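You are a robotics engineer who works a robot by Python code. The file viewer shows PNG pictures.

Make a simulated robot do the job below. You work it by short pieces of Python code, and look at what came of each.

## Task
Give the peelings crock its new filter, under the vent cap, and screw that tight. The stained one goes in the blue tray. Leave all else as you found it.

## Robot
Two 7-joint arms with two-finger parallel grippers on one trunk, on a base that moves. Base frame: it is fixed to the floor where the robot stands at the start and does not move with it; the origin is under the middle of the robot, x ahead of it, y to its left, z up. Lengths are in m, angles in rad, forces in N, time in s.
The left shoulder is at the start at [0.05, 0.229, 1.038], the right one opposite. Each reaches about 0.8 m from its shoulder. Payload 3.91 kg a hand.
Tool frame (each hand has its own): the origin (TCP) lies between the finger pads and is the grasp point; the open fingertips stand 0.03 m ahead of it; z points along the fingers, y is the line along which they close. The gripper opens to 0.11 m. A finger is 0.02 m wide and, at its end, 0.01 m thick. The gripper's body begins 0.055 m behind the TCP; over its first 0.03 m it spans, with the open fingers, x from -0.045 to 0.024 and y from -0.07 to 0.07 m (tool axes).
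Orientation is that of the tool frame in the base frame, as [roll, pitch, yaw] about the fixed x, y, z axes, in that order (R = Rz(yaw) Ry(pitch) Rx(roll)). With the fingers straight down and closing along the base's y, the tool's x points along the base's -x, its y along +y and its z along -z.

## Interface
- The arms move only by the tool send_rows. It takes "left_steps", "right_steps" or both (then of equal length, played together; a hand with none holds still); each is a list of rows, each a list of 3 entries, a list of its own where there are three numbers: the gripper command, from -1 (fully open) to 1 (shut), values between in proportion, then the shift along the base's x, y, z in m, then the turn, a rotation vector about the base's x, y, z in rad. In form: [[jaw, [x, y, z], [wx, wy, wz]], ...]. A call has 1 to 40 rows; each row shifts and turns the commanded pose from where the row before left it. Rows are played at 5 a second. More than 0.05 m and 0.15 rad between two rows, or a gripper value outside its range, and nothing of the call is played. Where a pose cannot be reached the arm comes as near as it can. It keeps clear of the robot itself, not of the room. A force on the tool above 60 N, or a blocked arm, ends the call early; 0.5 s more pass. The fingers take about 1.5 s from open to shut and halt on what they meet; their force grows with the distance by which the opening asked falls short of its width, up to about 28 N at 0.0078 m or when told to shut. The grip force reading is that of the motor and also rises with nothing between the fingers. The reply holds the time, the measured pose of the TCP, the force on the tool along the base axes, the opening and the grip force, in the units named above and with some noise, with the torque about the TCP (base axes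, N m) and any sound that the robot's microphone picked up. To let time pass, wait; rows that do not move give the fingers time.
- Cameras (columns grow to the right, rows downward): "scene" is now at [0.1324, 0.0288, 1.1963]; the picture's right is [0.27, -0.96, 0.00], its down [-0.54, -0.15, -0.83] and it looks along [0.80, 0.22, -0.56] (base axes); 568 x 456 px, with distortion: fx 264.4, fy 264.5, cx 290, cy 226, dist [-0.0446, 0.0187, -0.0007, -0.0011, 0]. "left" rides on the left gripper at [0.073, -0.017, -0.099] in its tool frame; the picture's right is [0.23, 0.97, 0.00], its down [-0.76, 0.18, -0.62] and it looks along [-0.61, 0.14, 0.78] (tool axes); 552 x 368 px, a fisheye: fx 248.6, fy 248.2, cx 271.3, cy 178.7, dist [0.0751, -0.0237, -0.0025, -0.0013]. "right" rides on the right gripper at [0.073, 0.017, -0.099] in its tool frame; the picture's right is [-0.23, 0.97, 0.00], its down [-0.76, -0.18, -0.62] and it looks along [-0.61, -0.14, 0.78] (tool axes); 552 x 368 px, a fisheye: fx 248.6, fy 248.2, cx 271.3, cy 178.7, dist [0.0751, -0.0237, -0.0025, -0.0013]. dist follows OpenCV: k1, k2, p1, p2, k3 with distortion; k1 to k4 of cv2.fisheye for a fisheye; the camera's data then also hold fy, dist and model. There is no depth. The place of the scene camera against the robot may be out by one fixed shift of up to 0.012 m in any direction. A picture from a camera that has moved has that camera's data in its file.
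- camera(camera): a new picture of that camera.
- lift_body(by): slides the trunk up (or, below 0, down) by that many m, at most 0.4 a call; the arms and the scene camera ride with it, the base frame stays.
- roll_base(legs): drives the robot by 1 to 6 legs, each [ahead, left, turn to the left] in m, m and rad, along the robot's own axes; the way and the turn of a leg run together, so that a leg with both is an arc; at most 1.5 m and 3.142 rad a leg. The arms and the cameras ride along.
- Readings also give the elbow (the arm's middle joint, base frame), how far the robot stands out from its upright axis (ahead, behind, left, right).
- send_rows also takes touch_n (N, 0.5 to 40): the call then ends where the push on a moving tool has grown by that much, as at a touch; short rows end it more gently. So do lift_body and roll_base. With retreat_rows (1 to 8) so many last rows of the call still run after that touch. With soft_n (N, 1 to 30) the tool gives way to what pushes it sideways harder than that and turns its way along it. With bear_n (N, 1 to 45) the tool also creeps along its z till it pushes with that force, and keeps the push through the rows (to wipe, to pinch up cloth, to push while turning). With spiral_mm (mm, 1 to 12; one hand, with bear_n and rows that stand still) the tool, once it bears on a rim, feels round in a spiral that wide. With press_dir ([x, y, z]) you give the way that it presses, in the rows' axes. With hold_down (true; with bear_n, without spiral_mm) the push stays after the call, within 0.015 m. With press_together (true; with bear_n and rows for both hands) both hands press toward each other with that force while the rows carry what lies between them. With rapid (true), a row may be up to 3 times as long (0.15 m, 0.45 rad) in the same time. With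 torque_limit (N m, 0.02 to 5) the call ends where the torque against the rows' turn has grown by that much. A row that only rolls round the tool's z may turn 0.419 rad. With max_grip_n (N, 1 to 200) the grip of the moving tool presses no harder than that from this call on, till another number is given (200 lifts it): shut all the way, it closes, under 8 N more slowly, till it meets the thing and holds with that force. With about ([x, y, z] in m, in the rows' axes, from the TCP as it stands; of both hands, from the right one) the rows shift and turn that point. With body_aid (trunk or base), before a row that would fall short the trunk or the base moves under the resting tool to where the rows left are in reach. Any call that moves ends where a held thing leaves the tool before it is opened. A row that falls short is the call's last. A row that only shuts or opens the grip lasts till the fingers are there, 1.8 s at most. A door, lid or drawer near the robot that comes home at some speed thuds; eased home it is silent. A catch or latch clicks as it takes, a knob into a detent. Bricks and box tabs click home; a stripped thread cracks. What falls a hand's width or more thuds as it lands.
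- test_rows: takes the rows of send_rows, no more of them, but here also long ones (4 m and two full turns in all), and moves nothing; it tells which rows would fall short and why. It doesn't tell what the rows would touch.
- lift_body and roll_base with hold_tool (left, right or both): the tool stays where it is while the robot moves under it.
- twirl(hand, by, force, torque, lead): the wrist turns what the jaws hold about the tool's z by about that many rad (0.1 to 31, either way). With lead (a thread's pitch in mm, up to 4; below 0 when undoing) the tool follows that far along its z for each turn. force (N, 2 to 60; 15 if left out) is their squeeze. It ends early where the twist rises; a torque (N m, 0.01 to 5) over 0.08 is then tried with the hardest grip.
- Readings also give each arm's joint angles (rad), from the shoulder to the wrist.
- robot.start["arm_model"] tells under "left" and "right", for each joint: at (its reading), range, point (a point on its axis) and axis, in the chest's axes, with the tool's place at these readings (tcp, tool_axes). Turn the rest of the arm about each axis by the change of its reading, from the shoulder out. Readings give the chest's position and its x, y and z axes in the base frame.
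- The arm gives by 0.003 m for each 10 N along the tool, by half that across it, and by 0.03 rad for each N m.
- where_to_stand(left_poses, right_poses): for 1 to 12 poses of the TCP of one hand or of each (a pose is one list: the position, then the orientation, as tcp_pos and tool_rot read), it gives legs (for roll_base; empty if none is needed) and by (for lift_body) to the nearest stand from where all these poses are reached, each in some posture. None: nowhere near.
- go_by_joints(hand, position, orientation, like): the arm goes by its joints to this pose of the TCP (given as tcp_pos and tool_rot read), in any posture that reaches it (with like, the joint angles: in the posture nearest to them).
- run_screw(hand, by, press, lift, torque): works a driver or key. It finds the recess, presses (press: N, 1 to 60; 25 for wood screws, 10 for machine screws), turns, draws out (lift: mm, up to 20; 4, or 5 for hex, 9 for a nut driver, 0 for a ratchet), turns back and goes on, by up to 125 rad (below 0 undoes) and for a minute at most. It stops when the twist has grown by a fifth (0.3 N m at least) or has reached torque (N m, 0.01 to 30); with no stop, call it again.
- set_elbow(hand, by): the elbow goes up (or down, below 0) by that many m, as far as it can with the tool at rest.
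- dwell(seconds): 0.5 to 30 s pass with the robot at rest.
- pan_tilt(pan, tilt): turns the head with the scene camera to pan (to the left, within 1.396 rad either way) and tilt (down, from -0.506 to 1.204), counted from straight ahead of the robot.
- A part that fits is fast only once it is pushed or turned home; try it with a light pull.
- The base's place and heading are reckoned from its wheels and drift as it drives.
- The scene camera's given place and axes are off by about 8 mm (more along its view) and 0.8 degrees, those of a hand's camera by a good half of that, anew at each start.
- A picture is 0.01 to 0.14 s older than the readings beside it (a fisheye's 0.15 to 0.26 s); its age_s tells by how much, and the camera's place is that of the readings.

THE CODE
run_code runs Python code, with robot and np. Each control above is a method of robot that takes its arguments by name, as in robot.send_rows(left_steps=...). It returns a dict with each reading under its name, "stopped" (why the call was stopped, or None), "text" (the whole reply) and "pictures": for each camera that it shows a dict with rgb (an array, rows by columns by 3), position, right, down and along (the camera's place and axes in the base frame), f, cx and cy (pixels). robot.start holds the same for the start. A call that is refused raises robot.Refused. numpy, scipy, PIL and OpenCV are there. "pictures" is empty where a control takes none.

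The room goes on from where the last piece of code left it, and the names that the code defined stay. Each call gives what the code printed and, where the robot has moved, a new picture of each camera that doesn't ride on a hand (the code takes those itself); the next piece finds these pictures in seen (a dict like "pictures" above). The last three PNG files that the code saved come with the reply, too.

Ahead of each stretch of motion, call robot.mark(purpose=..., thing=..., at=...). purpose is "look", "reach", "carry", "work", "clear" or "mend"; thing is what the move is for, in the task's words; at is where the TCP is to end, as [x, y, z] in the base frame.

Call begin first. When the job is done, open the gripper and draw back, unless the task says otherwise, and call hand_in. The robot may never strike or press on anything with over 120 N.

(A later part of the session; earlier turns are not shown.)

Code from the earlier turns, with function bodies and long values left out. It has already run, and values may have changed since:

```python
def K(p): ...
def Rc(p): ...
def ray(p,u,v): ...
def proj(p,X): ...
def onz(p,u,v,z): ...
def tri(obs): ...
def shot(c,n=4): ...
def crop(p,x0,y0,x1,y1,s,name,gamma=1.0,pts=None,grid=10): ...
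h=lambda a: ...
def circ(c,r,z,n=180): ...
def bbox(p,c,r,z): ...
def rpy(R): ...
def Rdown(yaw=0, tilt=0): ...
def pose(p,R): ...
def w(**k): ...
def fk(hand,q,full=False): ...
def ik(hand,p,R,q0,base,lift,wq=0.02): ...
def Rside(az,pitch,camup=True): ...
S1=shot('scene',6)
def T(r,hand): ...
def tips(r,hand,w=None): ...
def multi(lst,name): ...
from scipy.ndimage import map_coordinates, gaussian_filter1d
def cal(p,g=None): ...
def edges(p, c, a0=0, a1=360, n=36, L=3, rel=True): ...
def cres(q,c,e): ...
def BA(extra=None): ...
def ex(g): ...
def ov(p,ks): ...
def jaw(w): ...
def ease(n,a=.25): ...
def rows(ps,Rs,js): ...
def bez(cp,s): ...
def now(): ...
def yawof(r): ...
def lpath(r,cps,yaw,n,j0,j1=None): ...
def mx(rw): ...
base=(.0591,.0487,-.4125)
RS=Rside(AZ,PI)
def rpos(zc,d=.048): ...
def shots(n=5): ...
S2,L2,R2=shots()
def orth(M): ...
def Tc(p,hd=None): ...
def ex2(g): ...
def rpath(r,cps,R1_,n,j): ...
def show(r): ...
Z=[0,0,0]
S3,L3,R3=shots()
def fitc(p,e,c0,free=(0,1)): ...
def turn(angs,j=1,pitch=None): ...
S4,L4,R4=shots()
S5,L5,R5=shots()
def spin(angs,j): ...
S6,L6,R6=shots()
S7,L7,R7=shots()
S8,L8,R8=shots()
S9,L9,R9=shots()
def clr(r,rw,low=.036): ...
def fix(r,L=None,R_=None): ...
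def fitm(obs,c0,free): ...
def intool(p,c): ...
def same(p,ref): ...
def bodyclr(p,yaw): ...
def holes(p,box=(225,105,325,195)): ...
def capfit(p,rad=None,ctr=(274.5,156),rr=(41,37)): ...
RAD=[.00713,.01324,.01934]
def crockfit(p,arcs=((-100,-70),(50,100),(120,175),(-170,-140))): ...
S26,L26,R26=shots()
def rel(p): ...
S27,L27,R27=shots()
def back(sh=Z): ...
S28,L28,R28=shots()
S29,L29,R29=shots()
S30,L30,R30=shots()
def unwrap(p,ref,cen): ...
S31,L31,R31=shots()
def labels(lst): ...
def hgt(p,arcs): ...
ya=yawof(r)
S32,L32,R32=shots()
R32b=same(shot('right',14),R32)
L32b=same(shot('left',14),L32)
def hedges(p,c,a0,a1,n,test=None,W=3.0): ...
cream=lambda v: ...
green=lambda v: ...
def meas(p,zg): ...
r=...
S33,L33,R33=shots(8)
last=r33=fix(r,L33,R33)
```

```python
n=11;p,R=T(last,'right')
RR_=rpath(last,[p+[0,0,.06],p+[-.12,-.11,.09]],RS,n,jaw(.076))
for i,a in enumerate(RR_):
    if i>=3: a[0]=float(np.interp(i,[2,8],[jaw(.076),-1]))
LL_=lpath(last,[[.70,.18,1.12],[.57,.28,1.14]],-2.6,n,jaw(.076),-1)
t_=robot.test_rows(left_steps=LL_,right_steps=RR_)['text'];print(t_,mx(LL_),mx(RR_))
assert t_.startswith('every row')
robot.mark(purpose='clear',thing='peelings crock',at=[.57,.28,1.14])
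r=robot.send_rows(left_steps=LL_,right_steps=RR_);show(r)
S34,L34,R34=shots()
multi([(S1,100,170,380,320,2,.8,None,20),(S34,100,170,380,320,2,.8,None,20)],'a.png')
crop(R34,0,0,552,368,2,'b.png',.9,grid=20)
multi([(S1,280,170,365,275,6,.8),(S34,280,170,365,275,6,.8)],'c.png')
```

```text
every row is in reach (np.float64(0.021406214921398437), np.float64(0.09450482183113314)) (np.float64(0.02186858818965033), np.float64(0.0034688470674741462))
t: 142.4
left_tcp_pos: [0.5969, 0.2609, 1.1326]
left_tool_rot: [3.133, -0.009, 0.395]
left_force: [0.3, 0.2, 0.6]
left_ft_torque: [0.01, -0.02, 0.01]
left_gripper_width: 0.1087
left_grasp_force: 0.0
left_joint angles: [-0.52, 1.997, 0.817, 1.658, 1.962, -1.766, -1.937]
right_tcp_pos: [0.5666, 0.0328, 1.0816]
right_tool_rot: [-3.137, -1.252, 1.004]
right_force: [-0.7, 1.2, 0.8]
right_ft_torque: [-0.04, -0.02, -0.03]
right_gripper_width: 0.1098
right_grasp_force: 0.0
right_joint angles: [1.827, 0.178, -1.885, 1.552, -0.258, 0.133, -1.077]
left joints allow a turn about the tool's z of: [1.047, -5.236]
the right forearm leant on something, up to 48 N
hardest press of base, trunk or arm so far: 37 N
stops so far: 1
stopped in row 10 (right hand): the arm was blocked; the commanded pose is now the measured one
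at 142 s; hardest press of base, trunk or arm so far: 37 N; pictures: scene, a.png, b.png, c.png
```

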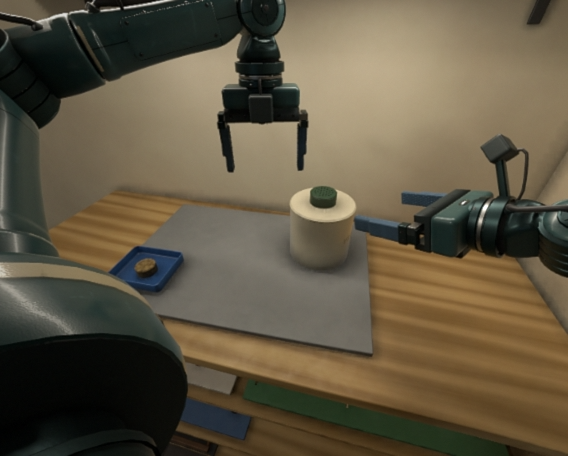

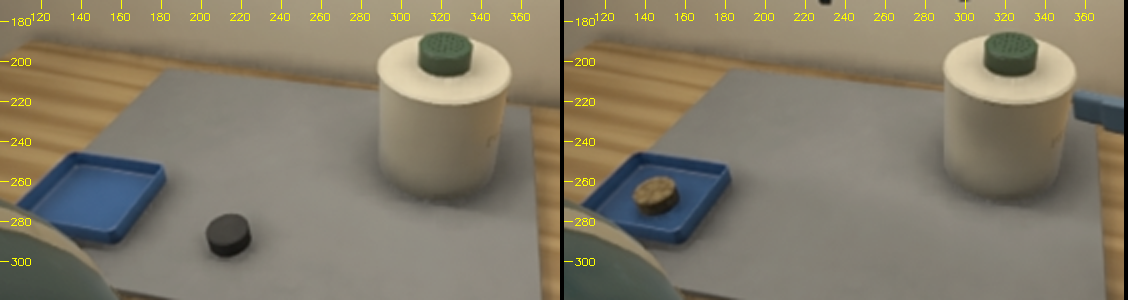

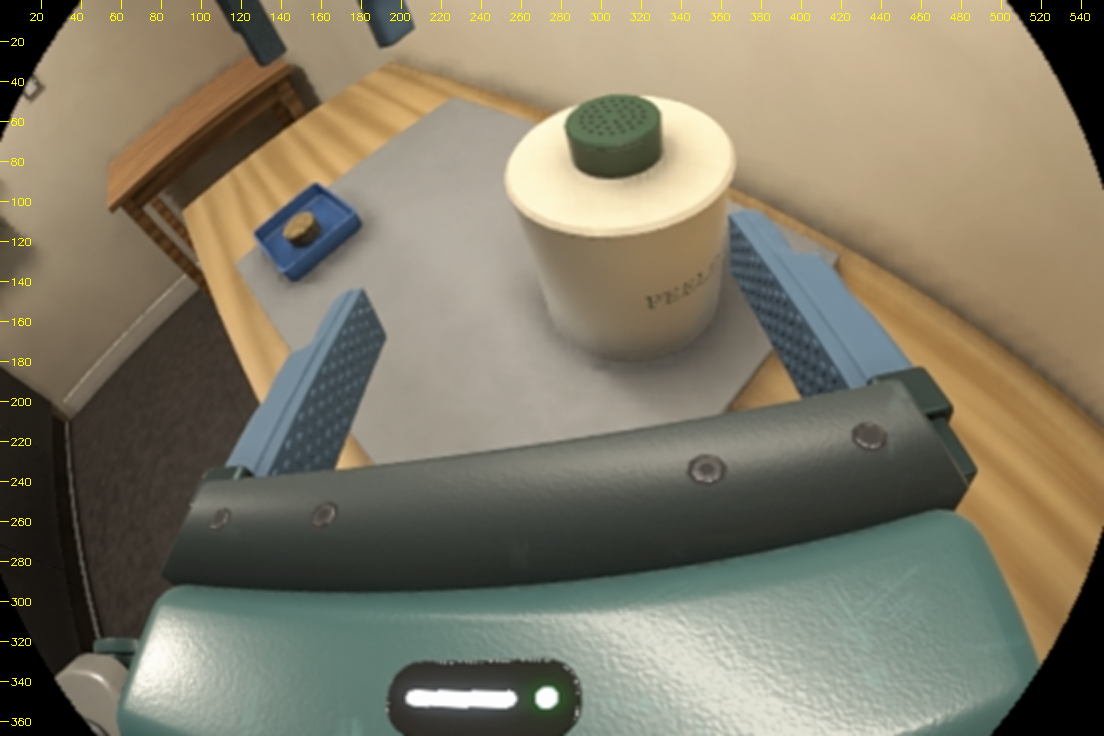

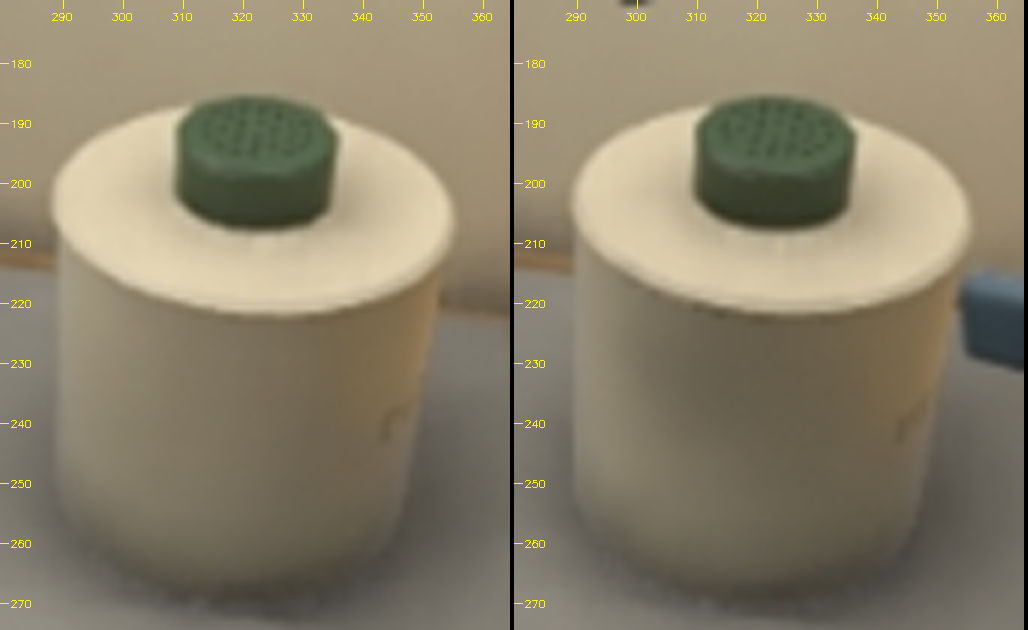

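```python
print(r['right_elbow'],r['robot x, y, heading'],r['stands out'])
a=onz(cal(S1),508,242,.846);b=onz(cal(S1),567,330,.846);print('wall line',a,b,'y at elbow x',a[1]+(b[1]-a[1])*(r['right_elbow'][0]-a[0])/(b[0]-a[0]))
p,R=T(r,'right')
for d in ([0,0,0],[0,.035,.02],[.005,.04,.03],[.02,.03,.03]):
    q,e,el=ik('right',p+d,R,r['right_joint angles'],base,.1);print(d,el)
```

```text
[0.2733, -0.3342, 1.2132] [0.0542, 0.0496, -0.413] [0.543, 0.295, 0.574, 0.326]
wall line [ 0.9258 -0.3107  0.846 ] [ 0.6487 -0.3336  0.846 ] y at elbow x -0.36472821432862124
[0, 0, 0] [ 0.2727 -0.335   1.2122]
[0, 0.035, 0.02] [ 0.2808 -0.3065  1.2341]
[0.005, 0.04, 0.03] [ 0.2818 -0.2993  1.2401]
[0.02, 0.03, 0.03] [ 0.2845 -0.3005  1.2313]
at 142 s; hardest press of base, trunk or arm so far: 37 N; pictures: none, as the robot has not moved
```

```python
d=np.array([.008,.04,.03])
robot.mark(purpose='mend',thing='right arm, off the side wall',at=[float(a) for a in p+d])
r=robot.send_rows(right_steps=[[-1,[float(a) for a in d*f],Z] for f in(.15,.25,.25,.22,.13)]);show(r);print(r['right_elbow'])
```

```text
t: 143.8
left_tcp_pos: [0.5977, 0.258, 1.1327]
left_tool_rot: [3.135, -0.009, 0.393]
left_force: [0.2, 0.0, 0.3]
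left_ft_torque: [0.03, 0.0, 0.03]
left_gripper_width: 0.1087
left_grasp_force: 0.1
left_joint angles: [-0.52, 1.998, 0.817, 1.658, 1.962, -1.766, -1.939]
right_tcp_pos: [0.5763, 0.0726, 1.1118]
right_tool_rot: [-3.126, -1.253, 0.993]
right_force: [0.6, -0.9, -0.2]
right_ft_torque: [-0.01, 0.02, 0.0]
right_gripper_width: 0.1098
right_grasp_force: 0.0
right_joint angles: [1.915, 0.056, -1.894, 1.471, -0.216, 0.126, -0.997]
the right forearm leant on something, up to 10 N
hardest press of base, trunk or arm so far: 37 N
stops so far: 1
[0.2803, -0.2978, 1.2352]
at 144 s; hardest press of base, trunk or arm so far: 37 N; pictures: scene
```

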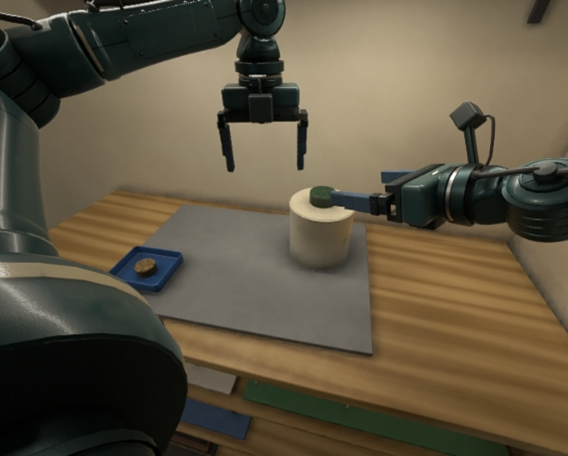

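```python
r=robot.dwell(seconds=.5);show(r)
S35,L35,R35=shots(3)
crop(R35,0,0,552,368,2,'a.png',.9,grid=0)
```

```text
t: 144.3
left_tcp_pos: [0.5977, 0.258, 1.1326]
left_tool_rot: [3.135, -0.009, 0.393]
left_force: [0.7, -0.4, 0.3]
left_mean force: [-0.13, 0.1, -0.1]
left_ft_torque: [0.0, -0.01, 0.01]
left_gripper_width: 0.1087
left_grasp_force: 0.0
left_joint angles: [-0.52, 1.997, 0.817, 1.658, 1.962, -1.766, -1.939]
right_tcp_pos: [0.5763, 0.0725, 1.1117]
right_tool_rot: [-3.129, -1.254, 0.995]
right_force: [-0.4, 0.0, -0.1]
right_mean force: [0.33, -0.33, -0.07]
right_ft_torque: [0.0, 0.0, -0.02]
right_gripper_width: 0.1098
right_grasp_force: 0.1
right_joint angles: [1.913, 0.056, -1.894, 1.471, -0.216, 0.126, -0.998]
hardest press of base, trunk or arm so far: 37 N
stops so far: 1
at 144 s; hardest press of base, trunk or arm so far: 37 N; pictures: scene, a.png
```

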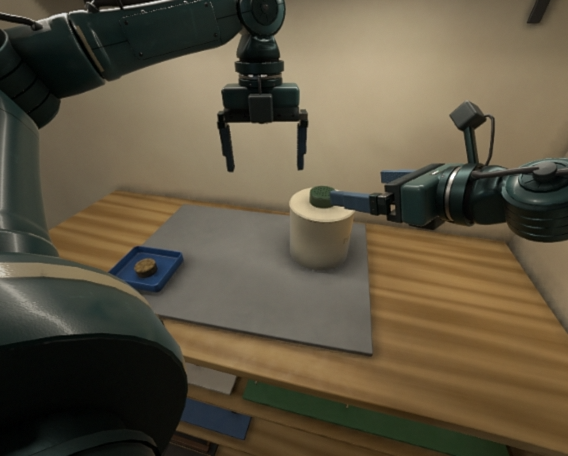

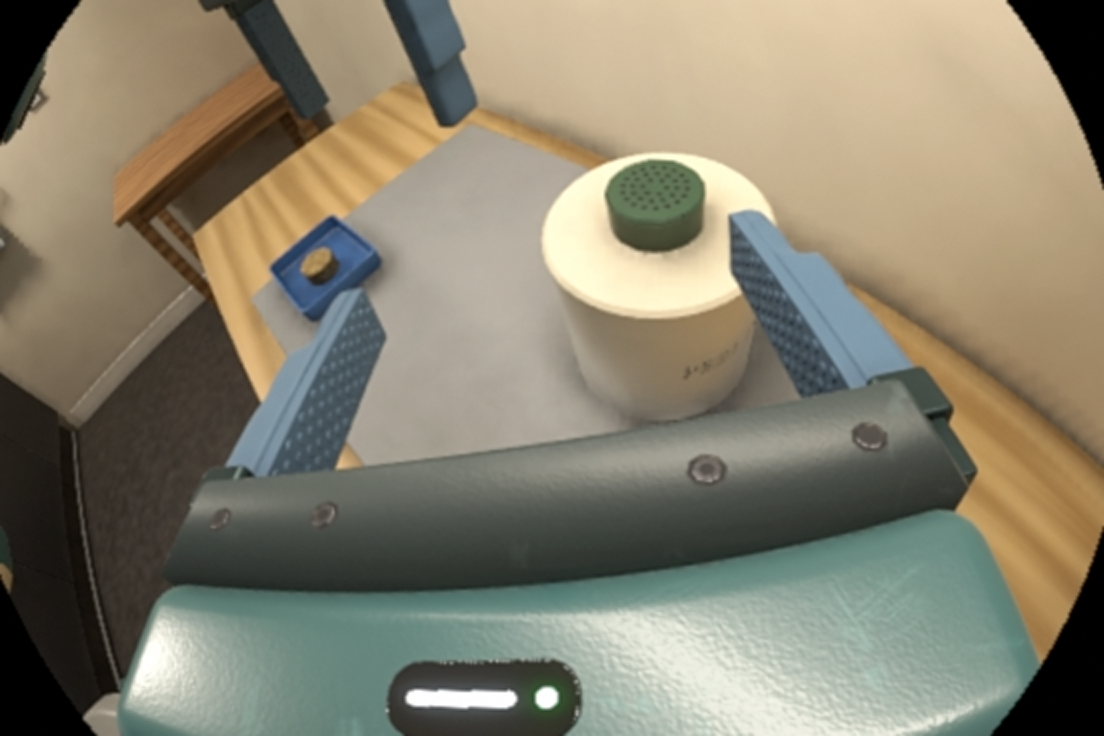

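Request:
hand_in()

```text
Handed in.
```

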